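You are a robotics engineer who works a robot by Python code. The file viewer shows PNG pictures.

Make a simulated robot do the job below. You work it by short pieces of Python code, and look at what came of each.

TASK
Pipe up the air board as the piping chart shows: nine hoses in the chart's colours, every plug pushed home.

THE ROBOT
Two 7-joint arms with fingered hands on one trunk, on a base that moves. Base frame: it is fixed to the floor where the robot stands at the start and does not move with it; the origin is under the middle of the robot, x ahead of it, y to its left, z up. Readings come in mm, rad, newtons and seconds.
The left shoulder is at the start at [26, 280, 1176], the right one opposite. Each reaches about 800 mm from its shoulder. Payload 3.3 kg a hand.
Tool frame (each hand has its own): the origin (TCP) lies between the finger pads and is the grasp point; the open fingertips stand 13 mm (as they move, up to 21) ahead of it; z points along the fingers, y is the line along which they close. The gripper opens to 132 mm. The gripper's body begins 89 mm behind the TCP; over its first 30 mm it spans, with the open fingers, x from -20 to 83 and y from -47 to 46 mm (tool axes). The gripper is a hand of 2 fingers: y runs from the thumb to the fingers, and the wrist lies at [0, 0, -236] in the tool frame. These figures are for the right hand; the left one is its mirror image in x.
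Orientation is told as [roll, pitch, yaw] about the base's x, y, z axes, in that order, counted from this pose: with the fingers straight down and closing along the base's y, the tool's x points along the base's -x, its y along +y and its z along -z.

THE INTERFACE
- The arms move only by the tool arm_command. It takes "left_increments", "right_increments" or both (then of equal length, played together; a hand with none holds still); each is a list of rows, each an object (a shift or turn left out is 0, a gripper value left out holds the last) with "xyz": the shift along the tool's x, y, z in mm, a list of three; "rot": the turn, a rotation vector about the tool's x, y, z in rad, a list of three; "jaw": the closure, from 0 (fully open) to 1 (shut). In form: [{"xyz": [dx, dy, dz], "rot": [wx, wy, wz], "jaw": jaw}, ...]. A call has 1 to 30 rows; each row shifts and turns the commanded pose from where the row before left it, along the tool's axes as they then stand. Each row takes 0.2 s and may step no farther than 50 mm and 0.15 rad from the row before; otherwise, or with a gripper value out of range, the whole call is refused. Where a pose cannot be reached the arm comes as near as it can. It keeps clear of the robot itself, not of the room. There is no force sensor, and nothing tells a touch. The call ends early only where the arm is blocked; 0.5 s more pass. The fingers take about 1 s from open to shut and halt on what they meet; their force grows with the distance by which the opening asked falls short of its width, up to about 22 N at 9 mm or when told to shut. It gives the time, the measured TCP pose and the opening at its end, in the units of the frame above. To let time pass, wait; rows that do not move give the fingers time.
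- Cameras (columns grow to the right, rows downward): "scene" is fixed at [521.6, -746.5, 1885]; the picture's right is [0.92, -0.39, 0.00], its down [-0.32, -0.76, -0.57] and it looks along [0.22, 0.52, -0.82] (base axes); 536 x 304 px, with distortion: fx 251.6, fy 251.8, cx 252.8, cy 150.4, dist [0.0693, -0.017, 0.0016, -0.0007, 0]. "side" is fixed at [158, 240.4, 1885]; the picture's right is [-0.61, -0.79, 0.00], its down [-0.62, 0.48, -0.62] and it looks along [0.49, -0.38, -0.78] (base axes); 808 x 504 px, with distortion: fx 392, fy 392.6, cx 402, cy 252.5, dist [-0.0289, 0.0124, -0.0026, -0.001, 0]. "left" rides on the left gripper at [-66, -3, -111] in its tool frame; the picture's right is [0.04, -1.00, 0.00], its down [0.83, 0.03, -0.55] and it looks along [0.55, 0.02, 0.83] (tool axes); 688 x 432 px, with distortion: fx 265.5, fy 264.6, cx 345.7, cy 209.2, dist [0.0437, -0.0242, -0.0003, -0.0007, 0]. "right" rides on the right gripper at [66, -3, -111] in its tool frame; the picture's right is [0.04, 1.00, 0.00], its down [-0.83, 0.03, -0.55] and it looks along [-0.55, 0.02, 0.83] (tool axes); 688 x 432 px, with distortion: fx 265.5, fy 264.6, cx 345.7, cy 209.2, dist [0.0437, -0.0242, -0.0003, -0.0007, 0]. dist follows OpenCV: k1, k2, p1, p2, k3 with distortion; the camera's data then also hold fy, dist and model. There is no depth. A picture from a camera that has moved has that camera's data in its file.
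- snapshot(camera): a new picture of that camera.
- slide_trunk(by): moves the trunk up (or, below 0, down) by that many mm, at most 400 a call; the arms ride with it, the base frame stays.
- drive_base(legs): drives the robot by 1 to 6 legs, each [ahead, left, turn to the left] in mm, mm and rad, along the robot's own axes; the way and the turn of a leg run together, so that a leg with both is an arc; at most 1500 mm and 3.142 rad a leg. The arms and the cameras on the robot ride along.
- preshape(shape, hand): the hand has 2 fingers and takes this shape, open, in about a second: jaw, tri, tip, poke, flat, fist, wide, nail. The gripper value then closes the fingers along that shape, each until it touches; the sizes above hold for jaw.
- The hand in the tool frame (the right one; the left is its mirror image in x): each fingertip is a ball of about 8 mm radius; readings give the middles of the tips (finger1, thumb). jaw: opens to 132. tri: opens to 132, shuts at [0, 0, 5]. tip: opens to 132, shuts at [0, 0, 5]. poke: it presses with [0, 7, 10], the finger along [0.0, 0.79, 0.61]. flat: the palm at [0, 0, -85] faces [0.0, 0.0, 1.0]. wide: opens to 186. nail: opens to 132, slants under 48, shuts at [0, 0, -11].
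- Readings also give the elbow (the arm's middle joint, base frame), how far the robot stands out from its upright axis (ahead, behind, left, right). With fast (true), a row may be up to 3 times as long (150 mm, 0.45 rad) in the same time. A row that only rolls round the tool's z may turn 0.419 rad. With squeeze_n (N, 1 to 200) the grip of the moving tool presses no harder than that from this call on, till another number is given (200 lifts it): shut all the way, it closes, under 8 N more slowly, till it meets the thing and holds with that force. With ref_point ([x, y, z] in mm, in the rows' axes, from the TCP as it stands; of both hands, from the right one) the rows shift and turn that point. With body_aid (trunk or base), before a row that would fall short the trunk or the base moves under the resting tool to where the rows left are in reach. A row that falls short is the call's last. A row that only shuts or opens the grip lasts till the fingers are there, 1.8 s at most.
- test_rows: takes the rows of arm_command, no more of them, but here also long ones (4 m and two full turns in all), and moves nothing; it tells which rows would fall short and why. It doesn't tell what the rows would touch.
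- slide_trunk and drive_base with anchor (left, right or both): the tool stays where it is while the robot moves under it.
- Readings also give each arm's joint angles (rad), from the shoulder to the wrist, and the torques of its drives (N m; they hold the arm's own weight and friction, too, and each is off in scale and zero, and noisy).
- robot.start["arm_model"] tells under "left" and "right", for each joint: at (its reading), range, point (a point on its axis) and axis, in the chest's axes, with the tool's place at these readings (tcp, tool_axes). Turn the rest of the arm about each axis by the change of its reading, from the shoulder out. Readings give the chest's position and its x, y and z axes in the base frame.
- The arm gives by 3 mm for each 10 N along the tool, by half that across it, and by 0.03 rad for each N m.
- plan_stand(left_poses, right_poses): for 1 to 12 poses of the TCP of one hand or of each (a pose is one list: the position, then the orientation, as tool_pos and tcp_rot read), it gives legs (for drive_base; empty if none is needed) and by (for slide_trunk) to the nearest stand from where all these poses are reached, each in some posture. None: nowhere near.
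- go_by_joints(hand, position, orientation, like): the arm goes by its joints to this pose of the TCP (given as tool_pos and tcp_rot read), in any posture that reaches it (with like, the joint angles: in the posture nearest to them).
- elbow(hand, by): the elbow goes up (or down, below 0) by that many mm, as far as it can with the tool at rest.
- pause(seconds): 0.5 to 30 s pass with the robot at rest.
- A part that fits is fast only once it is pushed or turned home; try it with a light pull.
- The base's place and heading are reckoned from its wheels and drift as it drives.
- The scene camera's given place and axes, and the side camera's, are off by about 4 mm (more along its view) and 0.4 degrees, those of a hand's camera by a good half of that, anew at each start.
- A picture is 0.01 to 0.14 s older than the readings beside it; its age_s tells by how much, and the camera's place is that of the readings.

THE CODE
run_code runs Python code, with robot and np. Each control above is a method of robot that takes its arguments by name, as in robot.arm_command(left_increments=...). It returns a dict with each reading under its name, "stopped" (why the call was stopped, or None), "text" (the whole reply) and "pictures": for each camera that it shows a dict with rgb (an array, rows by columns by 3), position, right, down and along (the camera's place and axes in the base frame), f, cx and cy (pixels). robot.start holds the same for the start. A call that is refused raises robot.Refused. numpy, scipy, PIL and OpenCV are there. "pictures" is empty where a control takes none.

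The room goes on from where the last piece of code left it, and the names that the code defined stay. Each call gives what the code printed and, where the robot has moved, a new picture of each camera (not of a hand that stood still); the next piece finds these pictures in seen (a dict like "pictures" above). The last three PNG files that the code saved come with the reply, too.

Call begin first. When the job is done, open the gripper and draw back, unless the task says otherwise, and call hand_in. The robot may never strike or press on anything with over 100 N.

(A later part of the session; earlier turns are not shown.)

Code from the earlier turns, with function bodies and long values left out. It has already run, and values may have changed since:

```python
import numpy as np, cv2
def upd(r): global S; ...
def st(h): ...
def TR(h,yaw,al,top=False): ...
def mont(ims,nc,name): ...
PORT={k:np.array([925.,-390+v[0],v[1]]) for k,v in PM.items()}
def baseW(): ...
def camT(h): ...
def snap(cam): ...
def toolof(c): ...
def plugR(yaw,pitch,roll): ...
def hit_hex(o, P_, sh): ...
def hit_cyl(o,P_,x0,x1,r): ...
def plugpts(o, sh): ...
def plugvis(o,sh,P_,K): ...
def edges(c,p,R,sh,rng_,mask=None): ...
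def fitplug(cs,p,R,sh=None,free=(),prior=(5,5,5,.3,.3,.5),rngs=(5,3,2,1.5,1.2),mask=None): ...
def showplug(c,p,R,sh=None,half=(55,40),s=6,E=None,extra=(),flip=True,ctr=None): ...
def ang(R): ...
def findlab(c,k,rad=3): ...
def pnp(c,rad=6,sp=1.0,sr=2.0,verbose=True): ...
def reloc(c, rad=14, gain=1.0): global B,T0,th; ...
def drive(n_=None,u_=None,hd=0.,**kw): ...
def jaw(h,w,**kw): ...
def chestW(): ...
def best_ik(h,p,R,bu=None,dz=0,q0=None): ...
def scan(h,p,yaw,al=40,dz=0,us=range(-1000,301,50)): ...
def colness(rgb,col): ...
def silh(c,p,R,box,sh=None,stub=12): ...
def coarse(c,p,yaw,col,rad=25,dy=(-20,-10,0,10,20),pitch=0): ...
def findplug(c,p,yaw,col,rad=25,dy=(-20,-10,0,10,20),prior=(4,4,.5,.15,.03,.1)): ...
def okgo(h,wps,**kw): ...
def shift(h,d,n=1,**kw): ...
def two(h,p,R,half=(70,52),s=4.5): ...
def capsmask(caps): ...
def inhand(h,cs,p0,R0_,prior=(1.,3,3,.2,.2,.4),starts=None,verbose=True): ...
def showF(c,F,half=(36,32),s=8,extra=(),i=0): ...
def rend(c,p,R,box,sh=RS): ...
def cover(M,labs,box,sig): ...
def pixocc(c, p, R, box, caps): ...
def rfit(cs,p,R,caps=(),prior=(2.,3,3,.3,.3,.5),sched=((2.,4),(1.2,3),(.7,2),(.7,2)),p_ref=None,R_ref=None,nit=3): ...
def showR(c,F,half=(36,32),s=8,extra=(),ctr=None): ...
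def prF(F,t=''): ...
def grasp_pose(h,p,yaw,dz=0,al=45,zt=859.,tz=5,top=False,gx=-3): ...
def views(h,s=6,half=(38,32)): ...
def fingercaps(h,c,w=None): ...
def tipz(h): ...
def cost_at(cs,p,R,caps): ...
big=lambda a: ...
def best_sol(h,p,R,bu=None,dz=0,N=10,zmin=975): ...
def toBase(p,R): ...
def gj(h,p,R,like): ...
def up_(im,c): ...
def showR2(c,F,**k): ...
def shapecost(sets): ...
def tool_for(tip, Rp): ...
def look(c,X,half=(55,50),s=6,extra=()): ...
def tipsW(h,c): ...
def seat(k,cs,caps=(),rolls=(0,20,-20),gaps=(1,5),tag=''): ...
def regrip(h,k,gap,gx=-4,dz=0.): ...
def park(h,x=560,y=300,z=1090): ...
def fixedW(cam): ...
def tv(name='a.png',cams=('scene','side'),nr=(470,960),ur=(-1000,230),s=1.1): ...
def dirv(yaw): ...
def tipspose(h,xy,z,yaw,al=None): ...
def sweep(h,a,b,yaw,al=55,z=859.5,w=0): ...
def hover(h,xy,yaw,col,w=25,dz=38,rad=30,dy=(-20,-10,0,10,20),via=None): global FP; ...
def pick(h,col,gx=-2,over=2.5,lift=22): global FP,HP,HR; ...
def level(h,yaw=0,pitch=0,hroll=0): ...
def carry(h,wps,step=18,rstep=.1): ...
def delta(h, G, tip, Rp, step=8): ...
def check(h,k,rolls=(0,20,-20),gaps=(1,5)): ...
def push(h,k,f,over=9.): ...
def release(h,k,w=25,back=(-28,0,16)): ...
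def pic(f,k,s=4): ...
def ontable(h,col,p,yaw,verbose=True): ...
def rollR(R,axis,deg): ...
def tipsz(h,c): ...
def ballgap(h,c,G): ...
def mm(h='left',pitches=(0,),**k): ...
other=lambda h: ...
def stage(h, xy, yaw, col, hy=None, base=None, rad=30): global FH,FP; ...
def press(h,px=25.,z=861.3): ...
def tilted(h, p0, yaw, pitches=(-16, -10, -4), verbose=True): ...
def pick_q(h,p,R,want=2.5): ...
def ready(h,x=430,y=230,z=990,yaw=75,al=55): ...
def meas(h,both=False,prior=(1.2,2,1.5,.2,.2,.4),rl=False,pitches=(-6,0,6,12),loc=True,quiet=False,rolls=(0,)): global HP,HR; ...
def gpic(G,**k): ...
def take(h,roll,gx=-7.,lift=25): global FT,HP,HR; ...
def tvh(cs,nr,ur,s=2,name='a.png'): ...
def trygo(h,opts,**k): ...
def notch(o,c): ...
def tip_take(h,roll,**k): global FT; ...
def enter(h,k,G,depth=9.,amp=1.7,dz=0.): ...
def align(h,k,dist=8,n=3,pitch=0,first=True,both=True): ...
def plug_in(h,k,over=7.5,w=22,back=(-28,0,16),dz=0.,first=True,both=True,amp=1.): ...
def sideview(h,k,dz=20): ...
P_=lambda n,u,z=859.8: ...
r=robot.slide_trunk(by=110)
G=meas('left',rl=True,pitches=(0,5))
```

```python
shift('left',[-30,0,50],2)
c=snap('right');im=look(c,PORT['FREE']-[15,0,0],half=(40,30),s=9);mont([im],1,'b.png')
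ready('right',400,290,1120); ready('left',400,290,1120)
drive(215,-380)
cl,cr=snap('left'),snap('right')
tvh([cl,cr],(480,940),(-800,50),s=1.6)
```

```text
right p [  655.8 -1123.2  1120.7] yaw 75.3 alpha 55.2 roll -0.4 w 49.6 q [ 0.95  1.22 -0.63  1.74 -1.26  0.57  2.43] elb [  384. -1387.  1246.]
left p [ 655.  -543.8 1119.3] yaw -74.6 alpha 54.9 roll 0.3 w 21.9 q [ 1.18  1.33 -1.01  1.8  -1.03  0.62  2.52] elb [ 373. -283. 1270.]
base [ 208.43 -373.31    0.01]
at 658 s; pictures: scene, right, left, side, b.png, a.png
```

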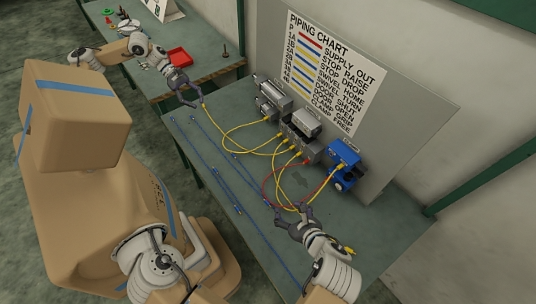

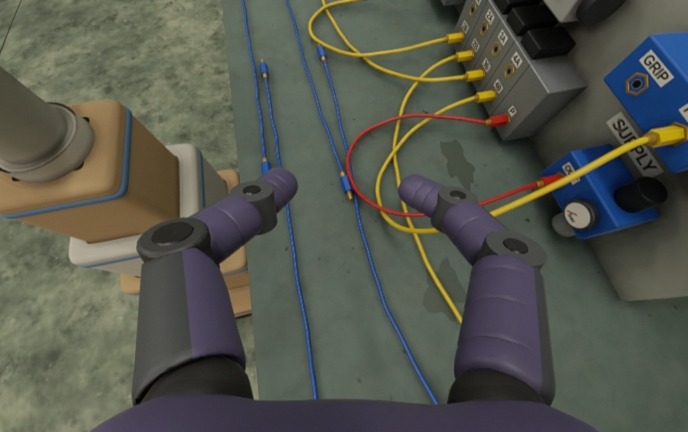

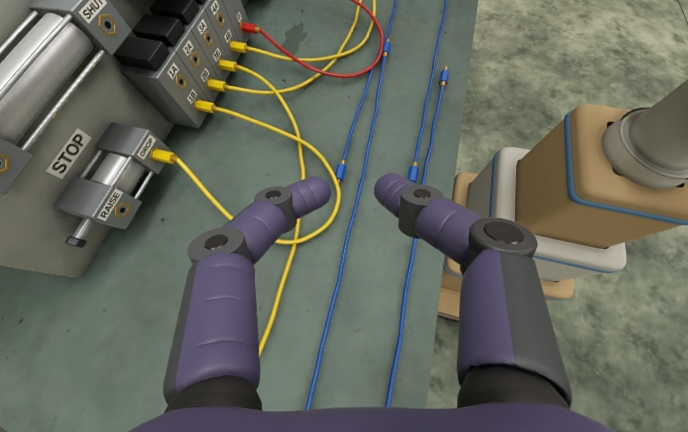

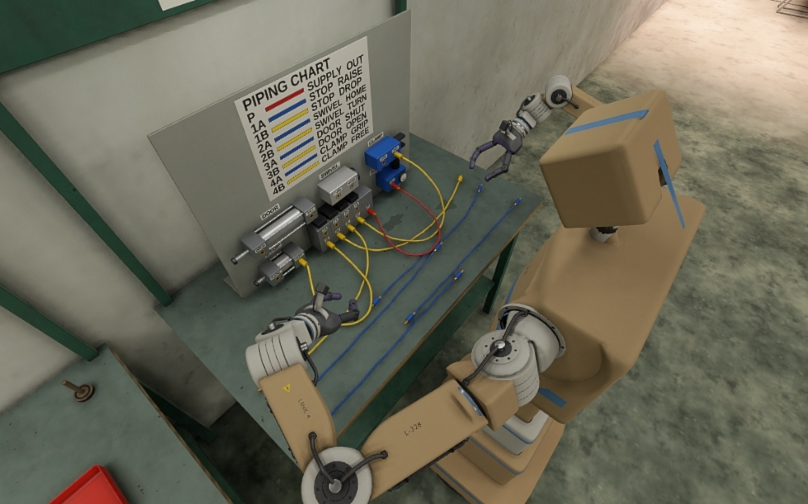

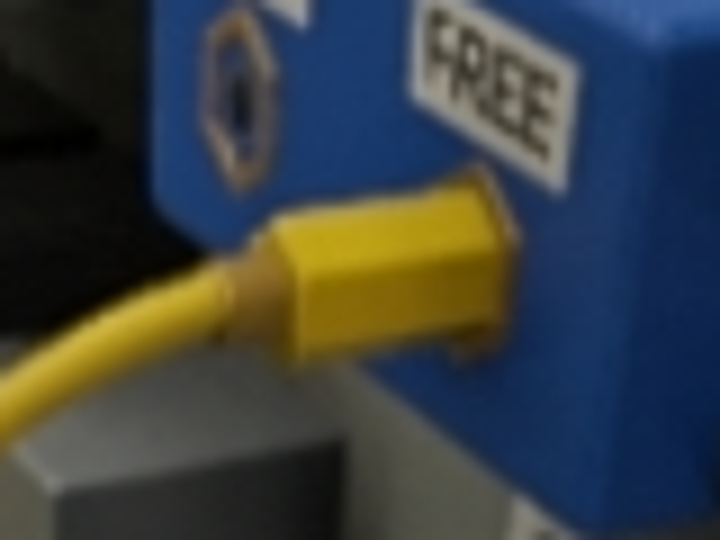

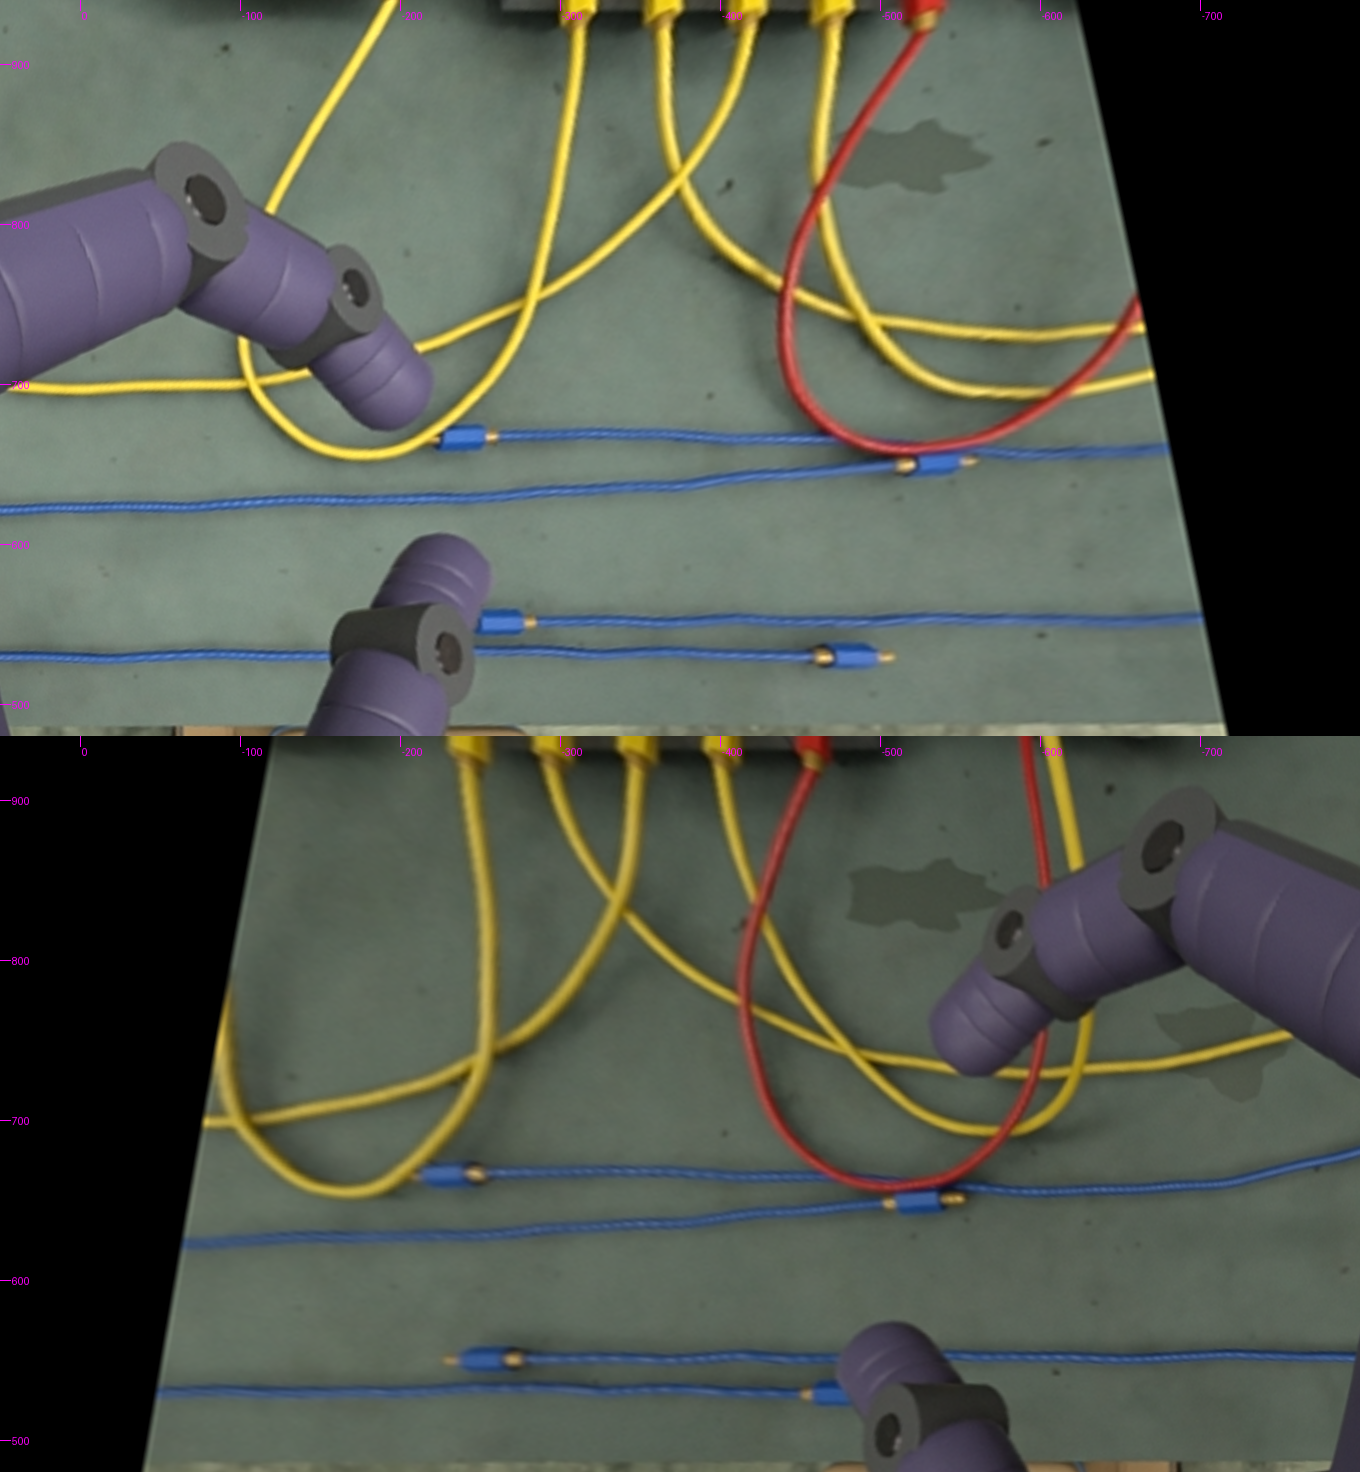

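```python
drive(215,-490)
r=robot.slide_trunk(by=-110); upd(r); print(r['stopped'],chestW()[0])
COL='b';h='left'
def rpose(h,xy,z,yaw,al,roll):
    R=rollR(TR(h,yaw,al,True),dirv(yaw),roll); return np.array([xy[0],xy[1],z])-4.8*R[:,2],R
A=rpose(h,(652,-330),900,-90,52,25)
jaw(h,0,squeeze_n=5)
trygo(h,[[(A[0]+[0,0,v],A[1]),A] for v in(45,20,0)])
cl=reloc(snap('left'));cr=snap('right');print(tipsW(h,cl))
tvh([cl,cr],(480,780),(-700,-150),s=2.2)
```

```text
base [ 216.19 -496.1    -0.  ]
None [ 224.4  -492.58 1182.33]
pnp left 10 d [ 0.9 -6.6  0.1  0.7  3.7  2.2] rms 0.04
[ 652.28 -337.9   901.51]
at 665 s; pictures: scene, right, left, side, a.png
```

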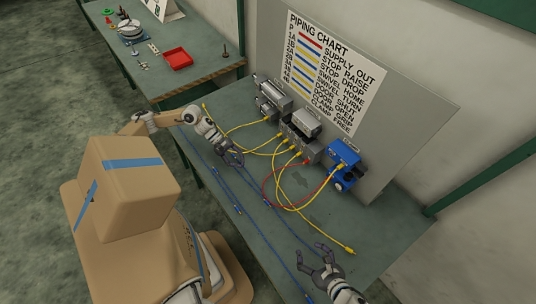

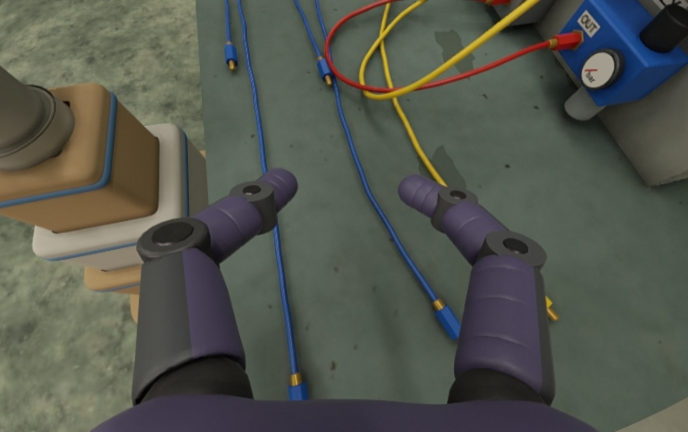

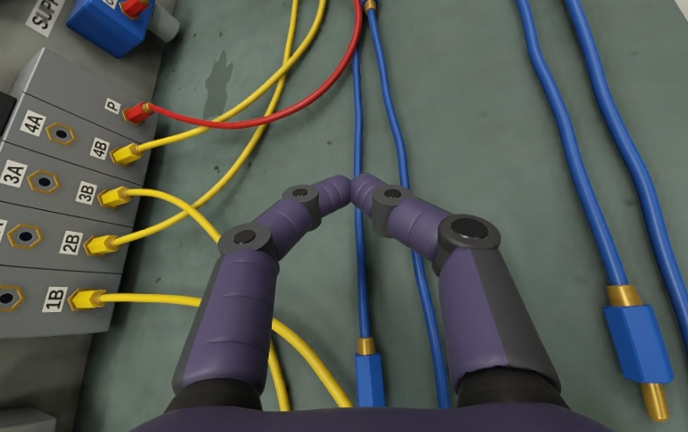

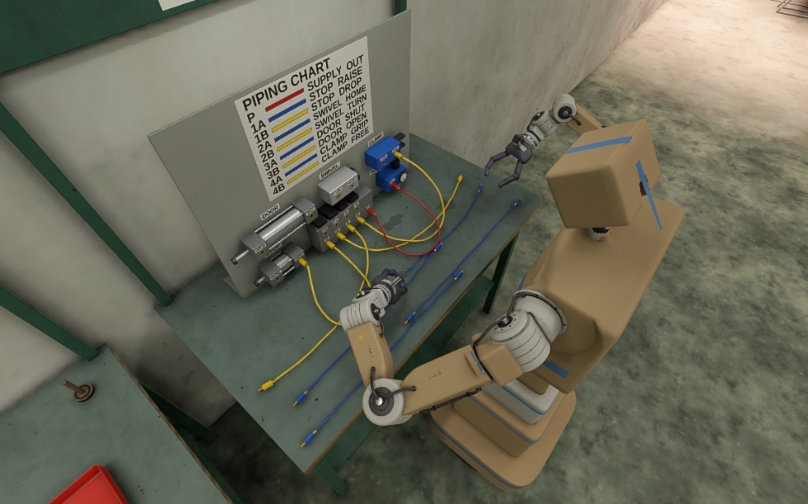

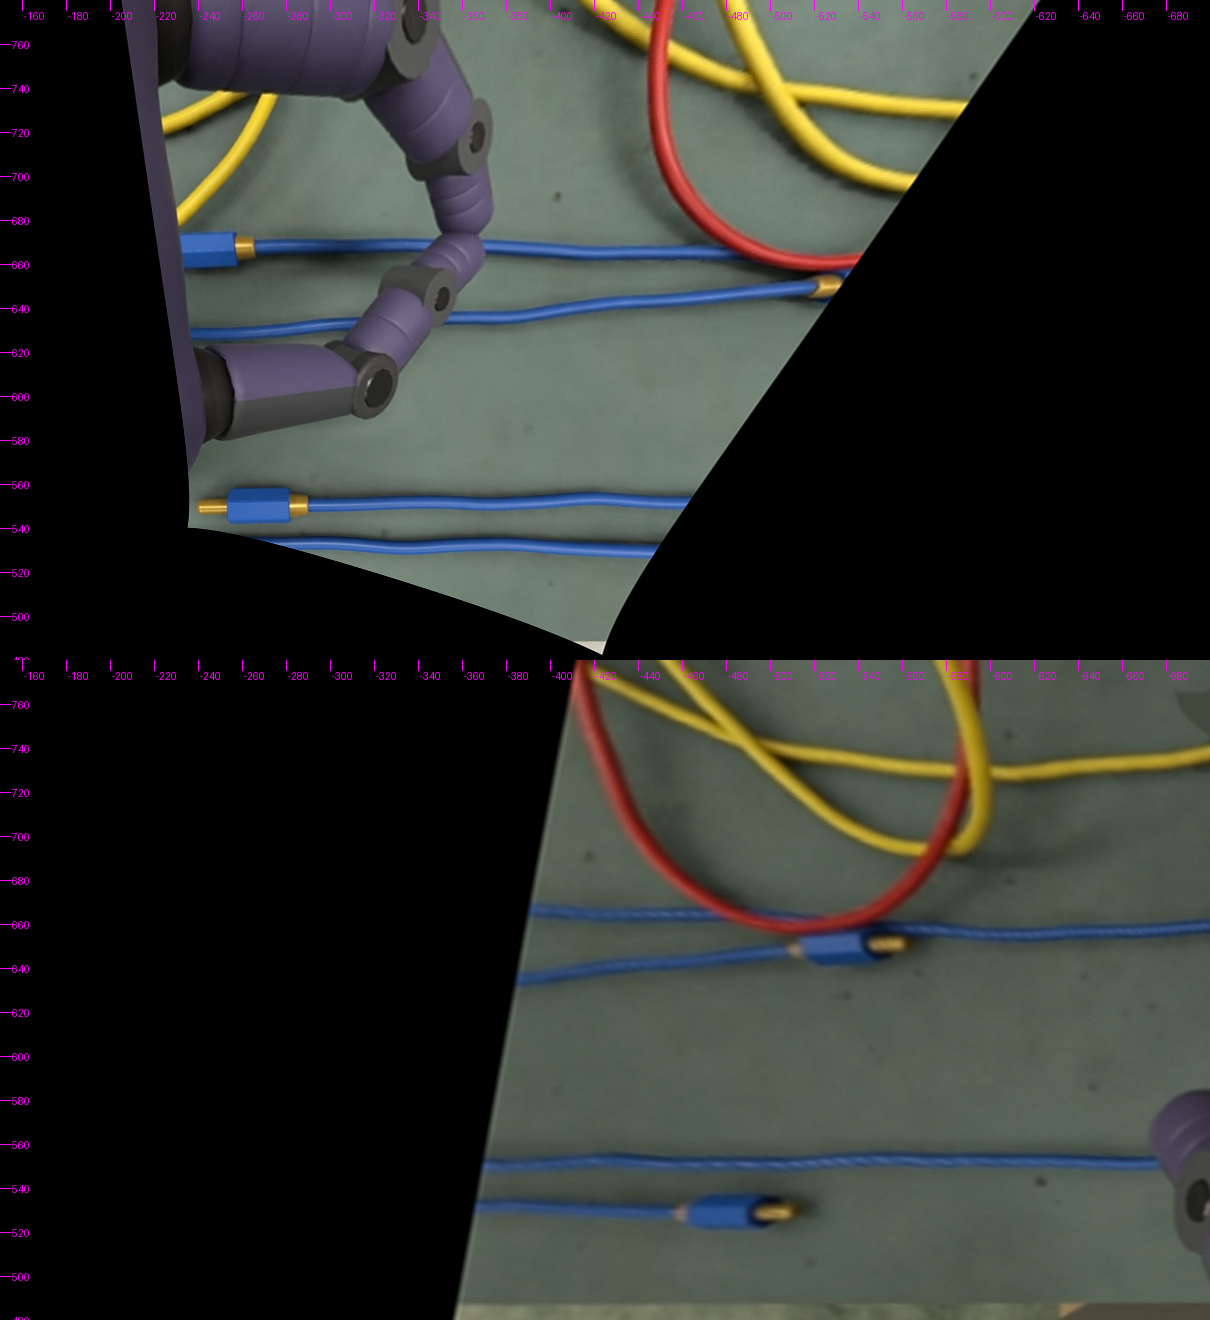

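```python
Q=lambda n,u,z=861.0:rpose(h,(n,u),z,-90,42,12)
okgo(h,[Q(651,-295,885)],fine=1)
c=pnp(snap(h),verbose=False);off=tipsW(h,c)-[651,-295,885];print(off.round(1))
Q2=lambda n,u,z=861.3:Q(n-off[0],u,z-off[2])
okgo(h,[(*Q2(651,-295),8),(*Q2(628,-315),8),(*Q2(620,-360),12),(*Q2(620,-500),16),(*Q2(620,-545),8),(*Q2(628,-545,900),20),(*Q2(610,-490,915),25)])
cl=snap('left');cr=snap('right')
tvh([cl,cr],(480,780),(-700,-250),s=2.2)
```

```text
[ 1.9  0.4 -0.2]
Traceback (most recent call last):
  File "code106", line 5, in <module>
    okgo(h,[(*Q2(651,-295),8),(*Q2(628,-315),8),(*Q2(620,-360),12),(*Q2(620,-500),16),(*Q2(620,-545),8),(*Q2(628,-545,900),20),(*Q2(610,-490,915),25)])
    ~~~~^^^^^^^^^^^^^^^^^^^^^^^^^^^^^^^^^^^^^^^^^^^^^^^^^^^^^^^^^^^^^^^^^^^^^^^^^^^^^^^^^^^^^^^^^^^^^^^^^^^^^^^^^^^^^^^^^^^^^^^^^^^^^^^^^^^^^^^^^^^^^^^
Refused: the rows must be a list of 1 to 30 entries
at 666 s; pictures: scene, left, side
```

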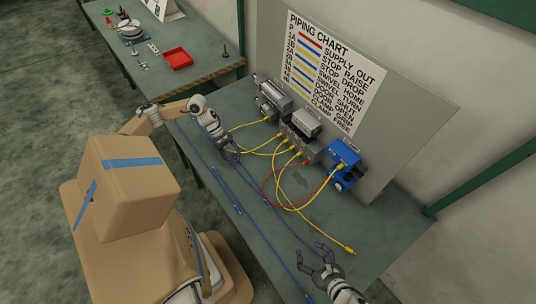

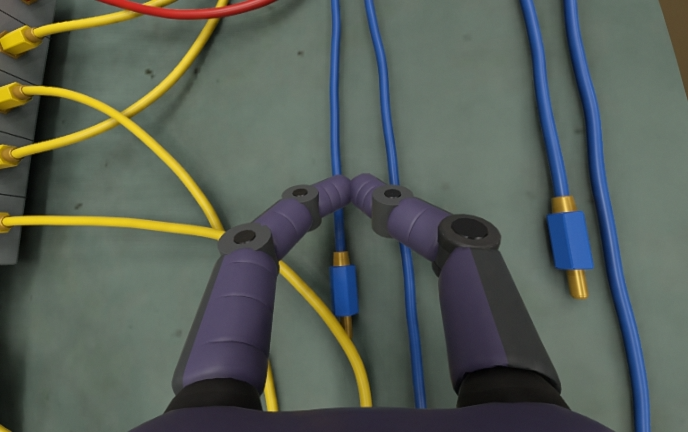

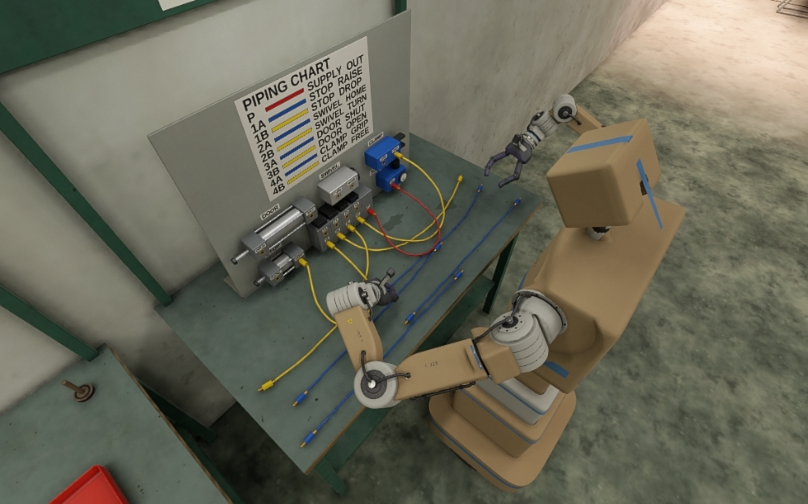

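```python
okgo(h,[(*Q2(651,-295),8),(*Q2(628,-315),8),(*Q2(620,-360),12),(*Q2(620,-480),16)])
c1=snap('left')
okgo(h,[(*Q2(620,-545),8),(*Q2(628,-545,900),20),(*Q2(610,-490,915),25)])
cl=snap('left');cr=snap('right')
tvh([cl,cr],(480,780),(-700,-250),s=2.2)
```

```text
at 674 s; pictures: scene, left, side, a.png
```

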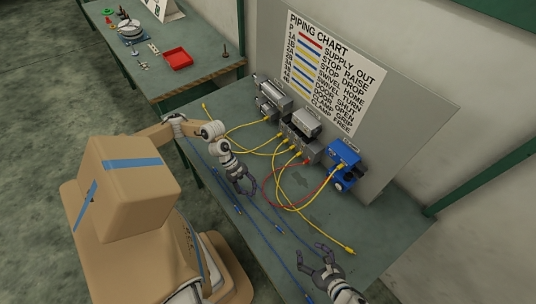

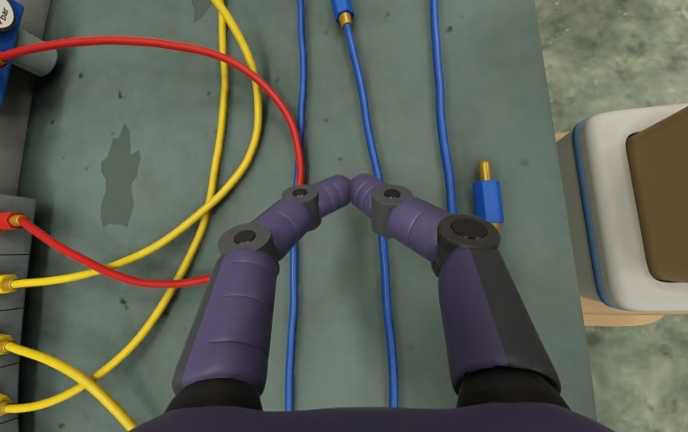

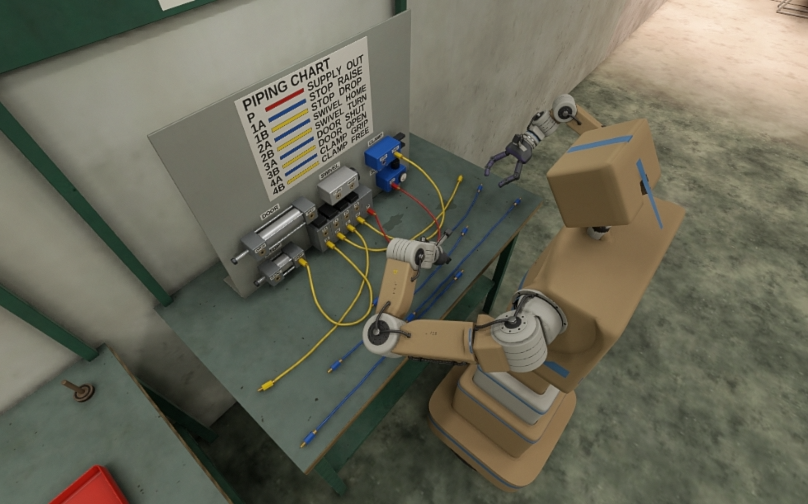

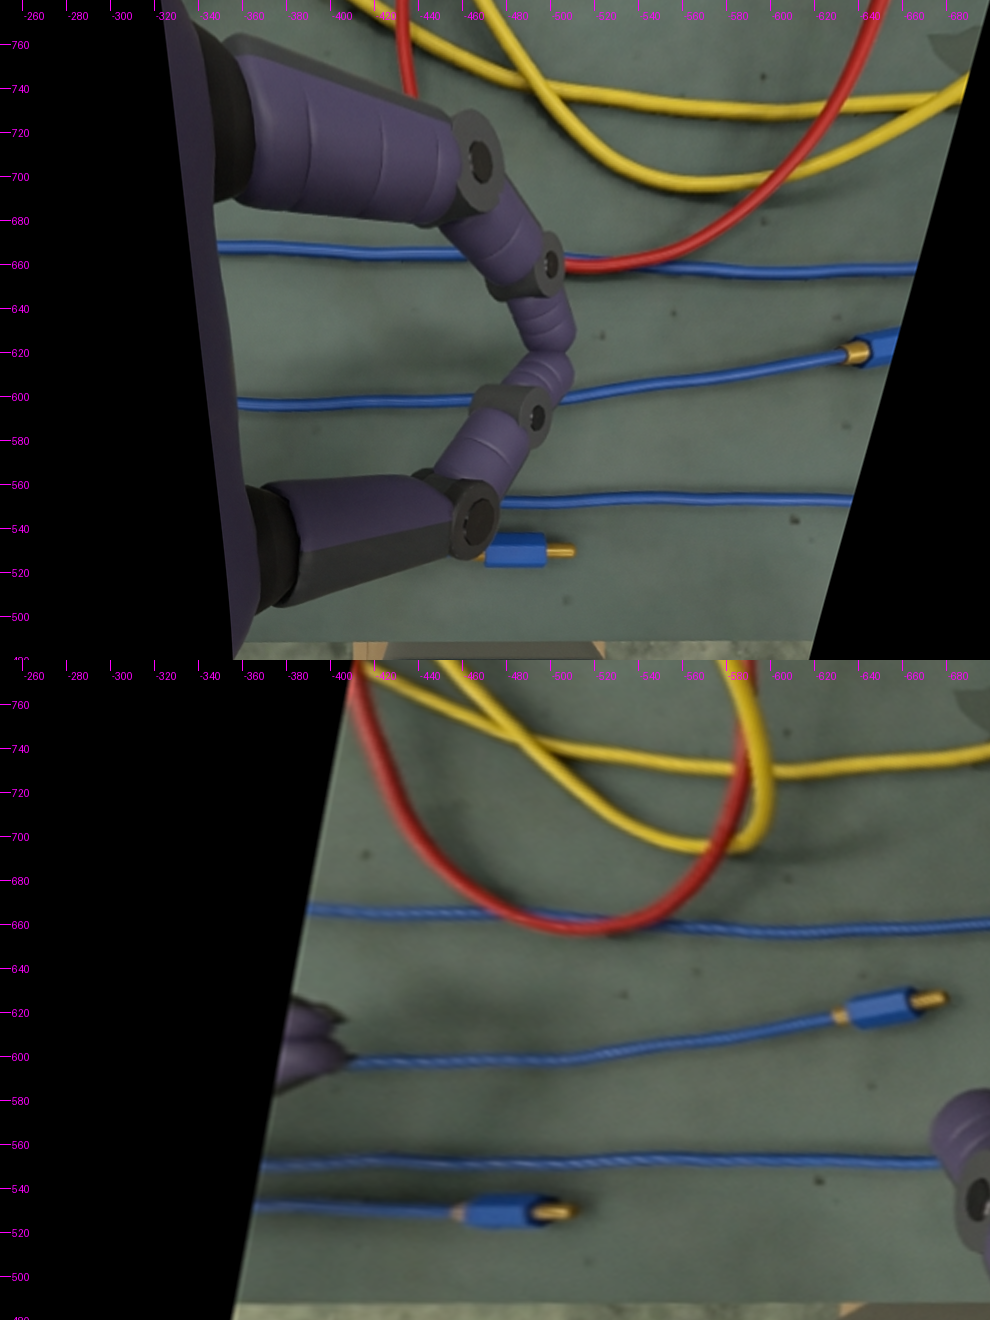

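```python
okgo(h,[Q2(690,-300,895)],fine=1)
okgo(h,[(*Q2(690,-300),9),(*Q2(664,-325),8),(*Q2(660,-385),10),(*Q2(666,-385,900),20),(*Q2(640,-300,930),25)])
cl=snap('left');cr=snap('right')
tvh([cl,cr],(480,780),(-700,-150),s=2.2)
```

```text
at 682 s; pictures: scene, left, side, a.png
```

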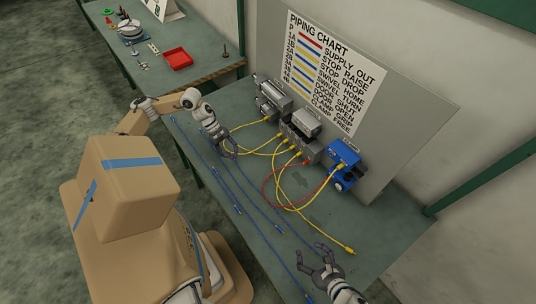

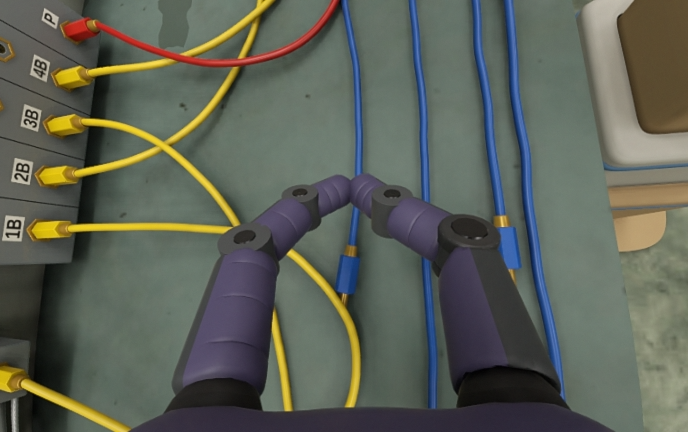

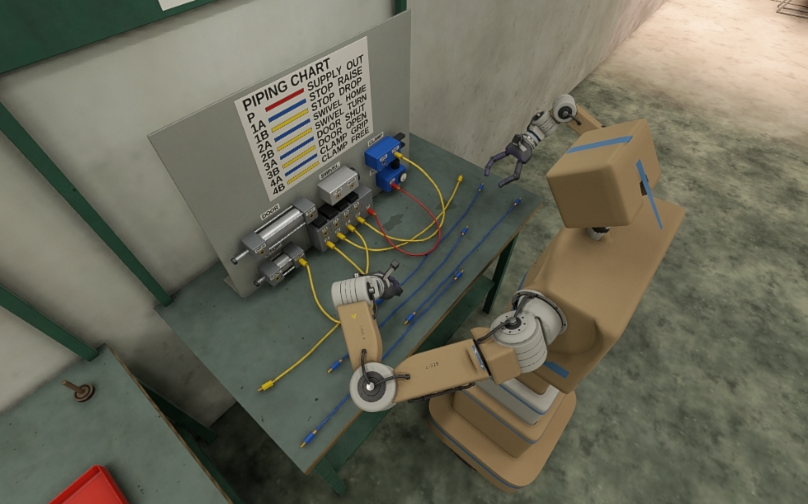

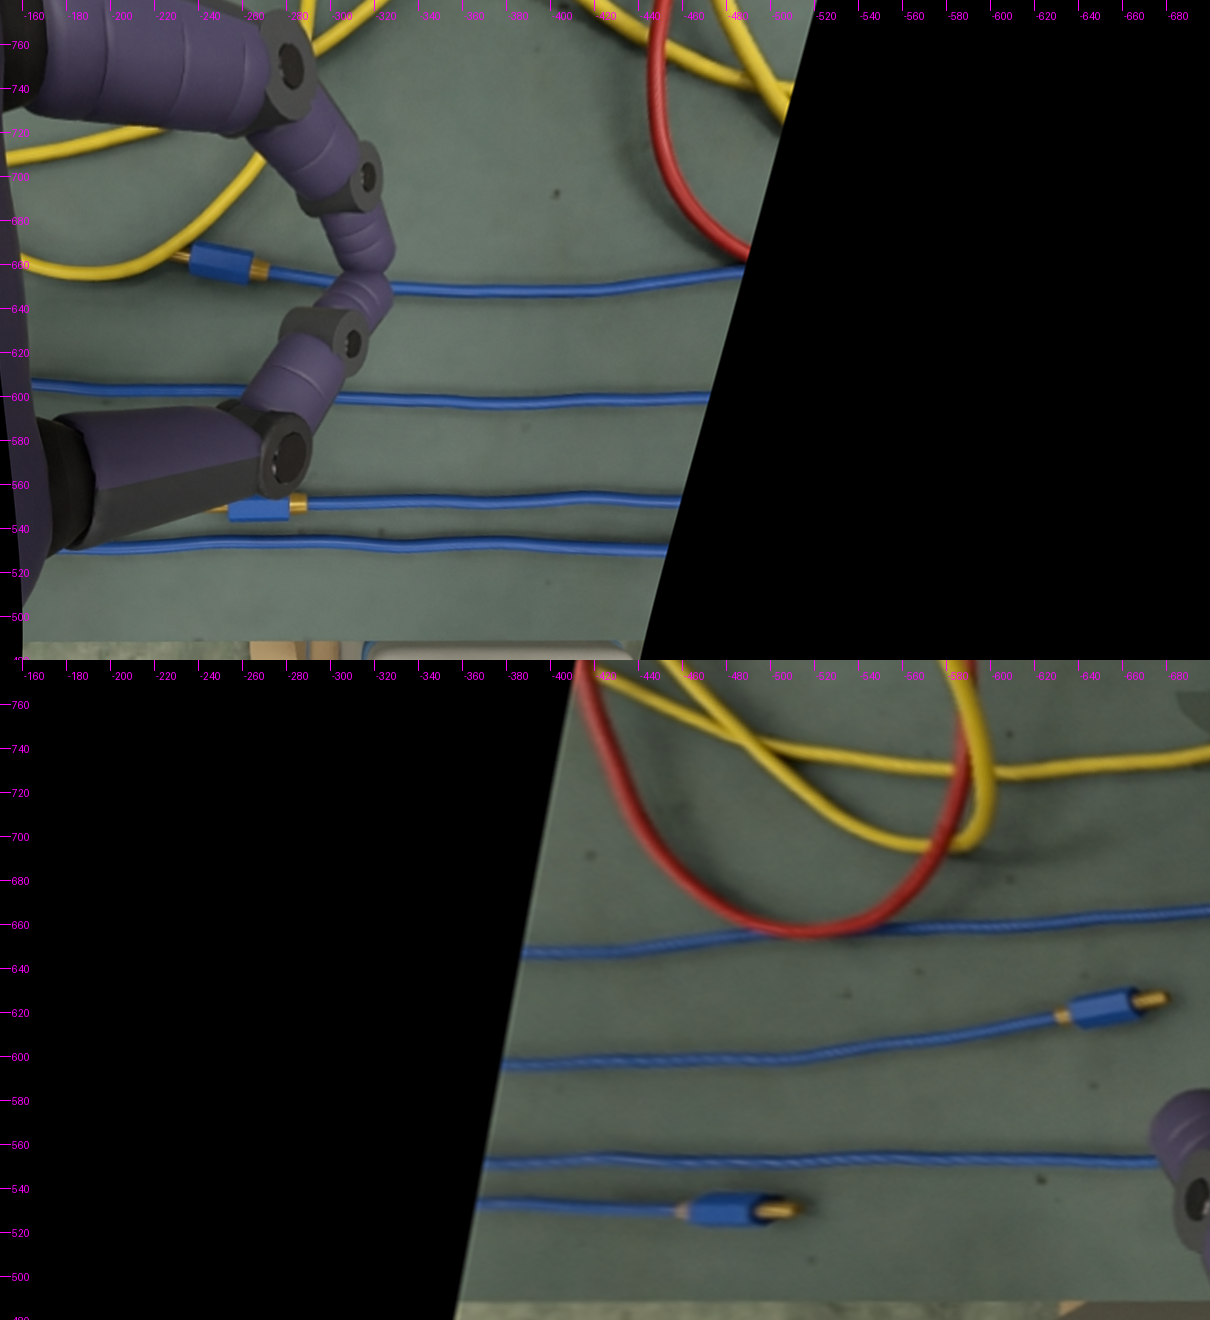

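```python
def vdrag(h,a,b,yaw,al=45,z=859.6,off=None):
    T=lambda xy,z_:tipspose(h,xy,z_,yaw,al)
    jaw(h,0,squeeze_n=10);okgo(h,[T(a,885)],fine=1)
    c=pnp(snap(h),verbose=False);o=tipsW(h,c)-[a[0],a[1],885];print('off',o.round(1))
    a=np.array(a)-o[:2];b=np.array(b)-o[:2];z=z-o[2]
    okgo(h,[(*T(a,z+8),10),(*T(a,z),3),(*T(b,z),7),(*T(b,905),15)])
vdrag('left',(647.5,-400),(630,-442),-90)
okgo(h,[tipspose(h,(630,-310),930,-90,50)])
cl=snap('left');cr=snap('right')
tvh([cl,cr],(480,780),(-700,-150),s=2.2)
```

```text
off [ 0.8 -0.7  0.2]
at 690 s; pictures: scene, left, side, a.png
```

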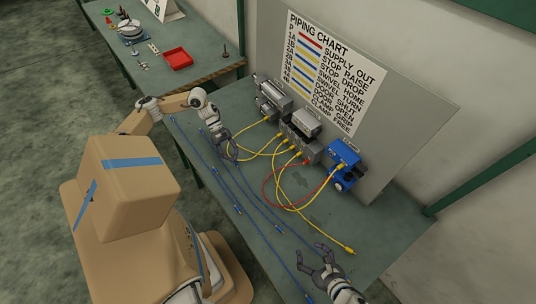

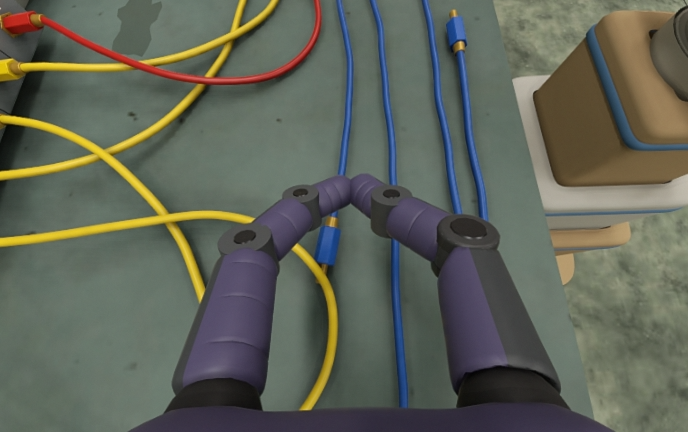

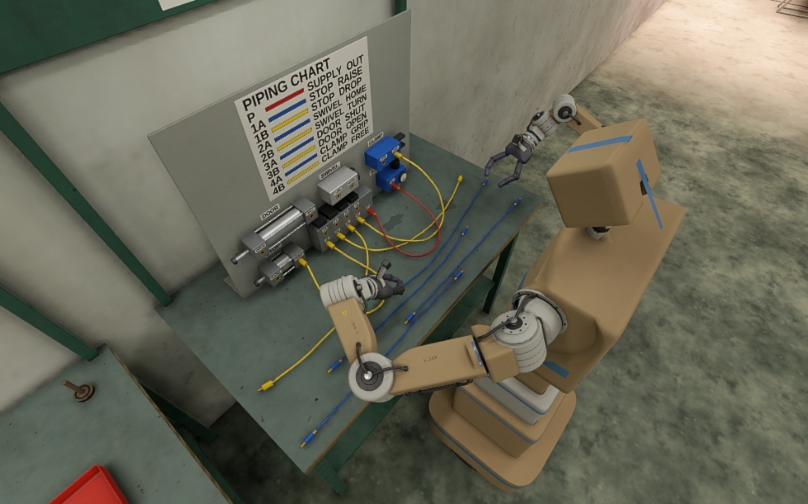

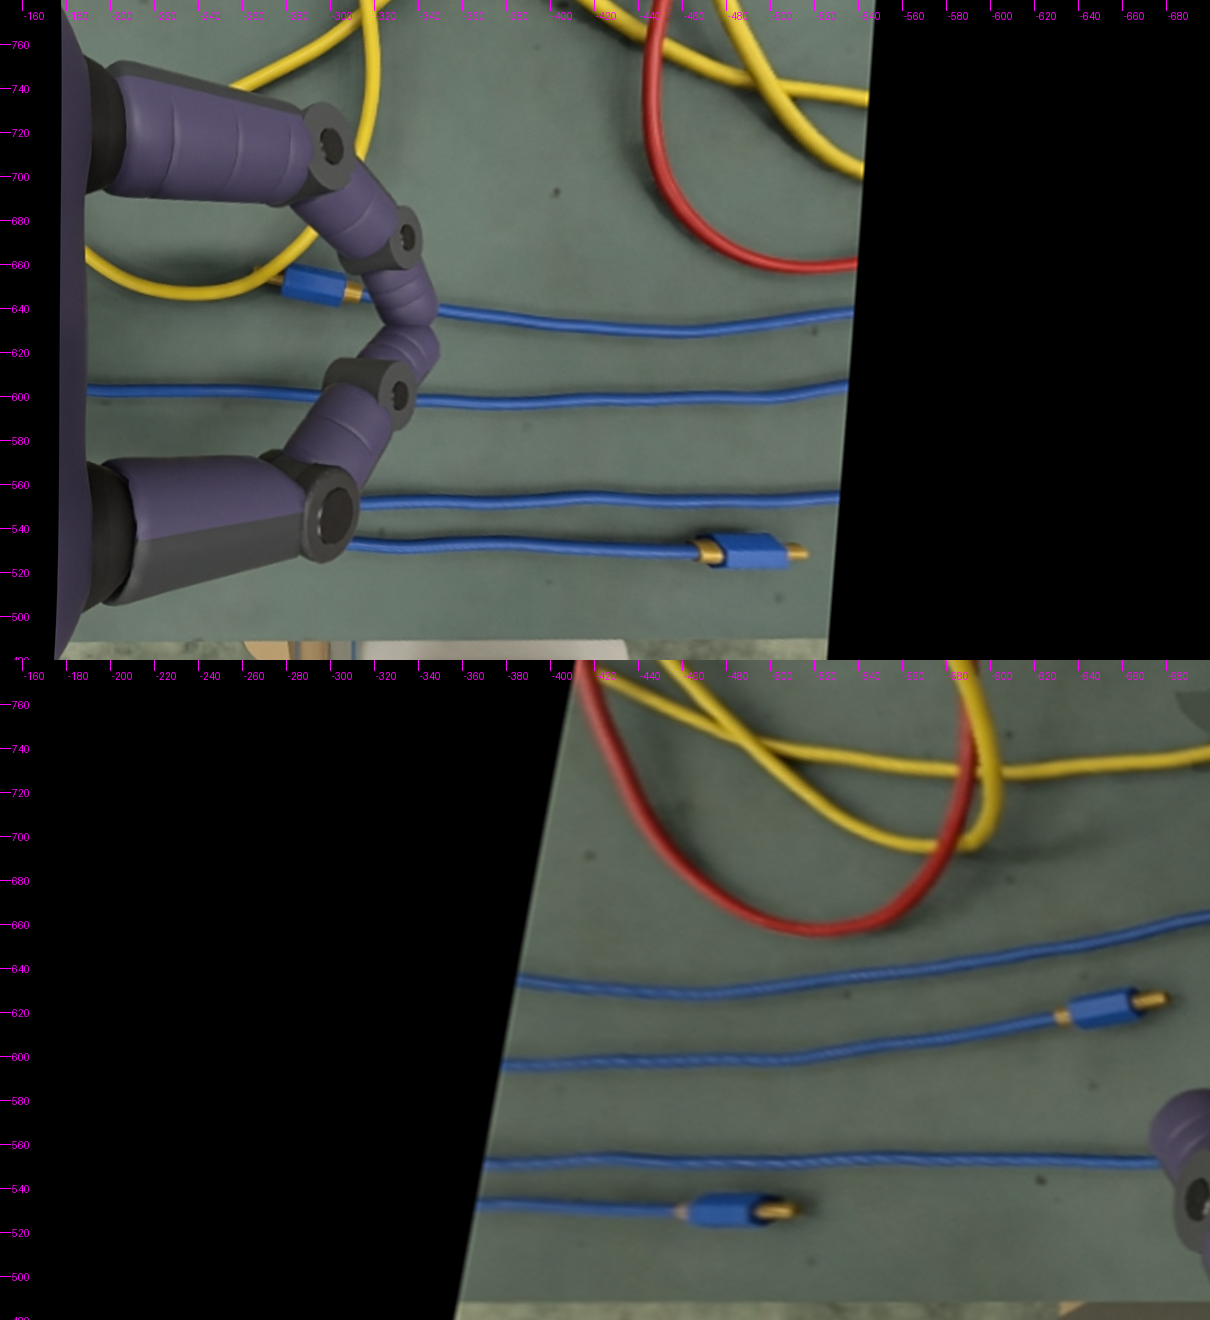

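```python
T=lambda n,u,z:tipspose(h,(n,u),z,-90,38)
okgo(h,[T(697,-335,895)],fine=1)
okgo(h,[(*T(697,-335,861),9),(*T(697,-245,861),9),(*T(697,-255,905),15),(*tipspose(h,(650,-250),935,-90,50),25)])
cl=snap('left')
tvh([cl],(480,800),(-600,-100),s=2.2)
```

```text
at 696 s; pictures: scene, left, side, a.png
```

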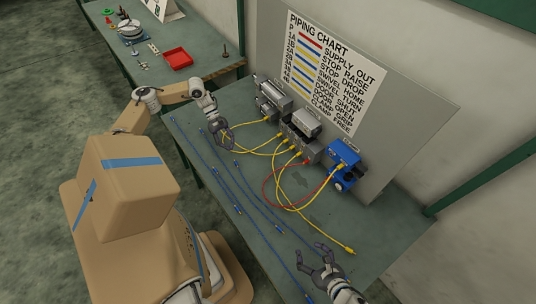

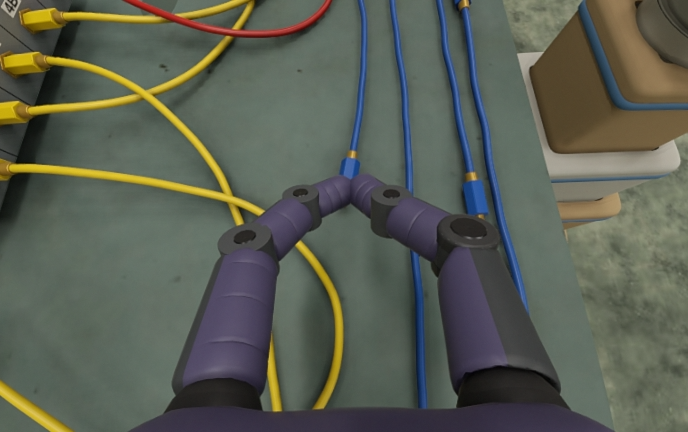

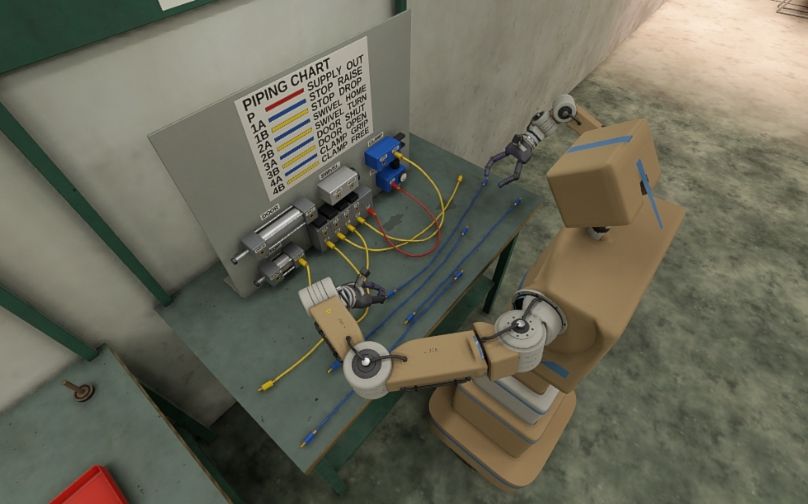

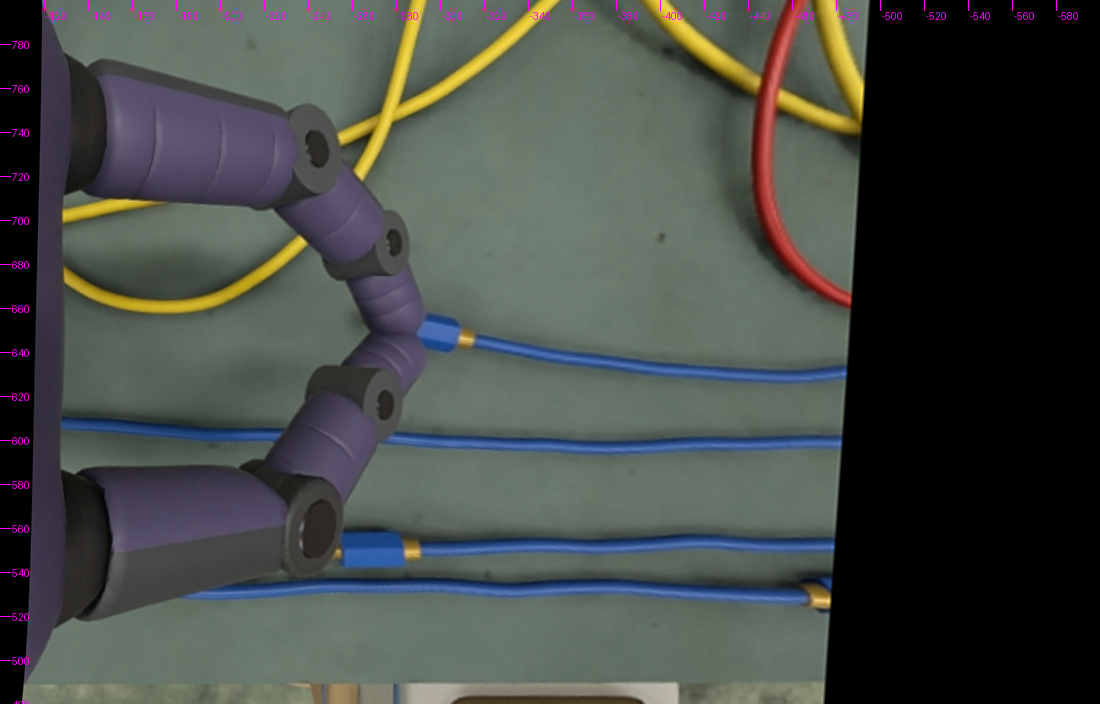

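```python
ready('left',420,280,1000)
drive(225,-270); COL='b'
ims=stage('right',(650,-293),80,'b',hy=-97); mont(ims,2,'a.png')
```

```text
left p [ 637.7 -223.9  999.5] yaw -74.4 alpha 55.0 roll 0.2 w 0.0 q [ 1.3   1.27 -1.15  1.76 -0.97  0.6   2.53] elb [ 353.   52. 1163.]
base [ 223.82 -259.28   -0.  ]
plug sc 0.94 [ 649.4 -289.   857. ] [78.9 -0.6  1.2] med 0.16 inl 70/93
plug sc 0.96 [ 650.  -286.6  857. ] [78.7 -0.9 -1.4] med 0.26 inl 62/93
right p [ 644.7 -318.5  904.2] yaw 79.8 alpha 51.8 roll 0.0 w 22.7 q [ 0.91  0.59 -0.83  1.76 -1.13 -0.06  2.55] elb [ 455. -683. 1039.]
left p [ 659.2 -230.8  898. ] yaw -98.0 alpha 49.9 roll -0.1 w 0.0 q [ 1.34  0.45 -1.41  1.35 -0.96  0.41  2.36] elb [ 518.  122. 1119.]
at 706 s; pictures: scene, right, left, side, a.png
```

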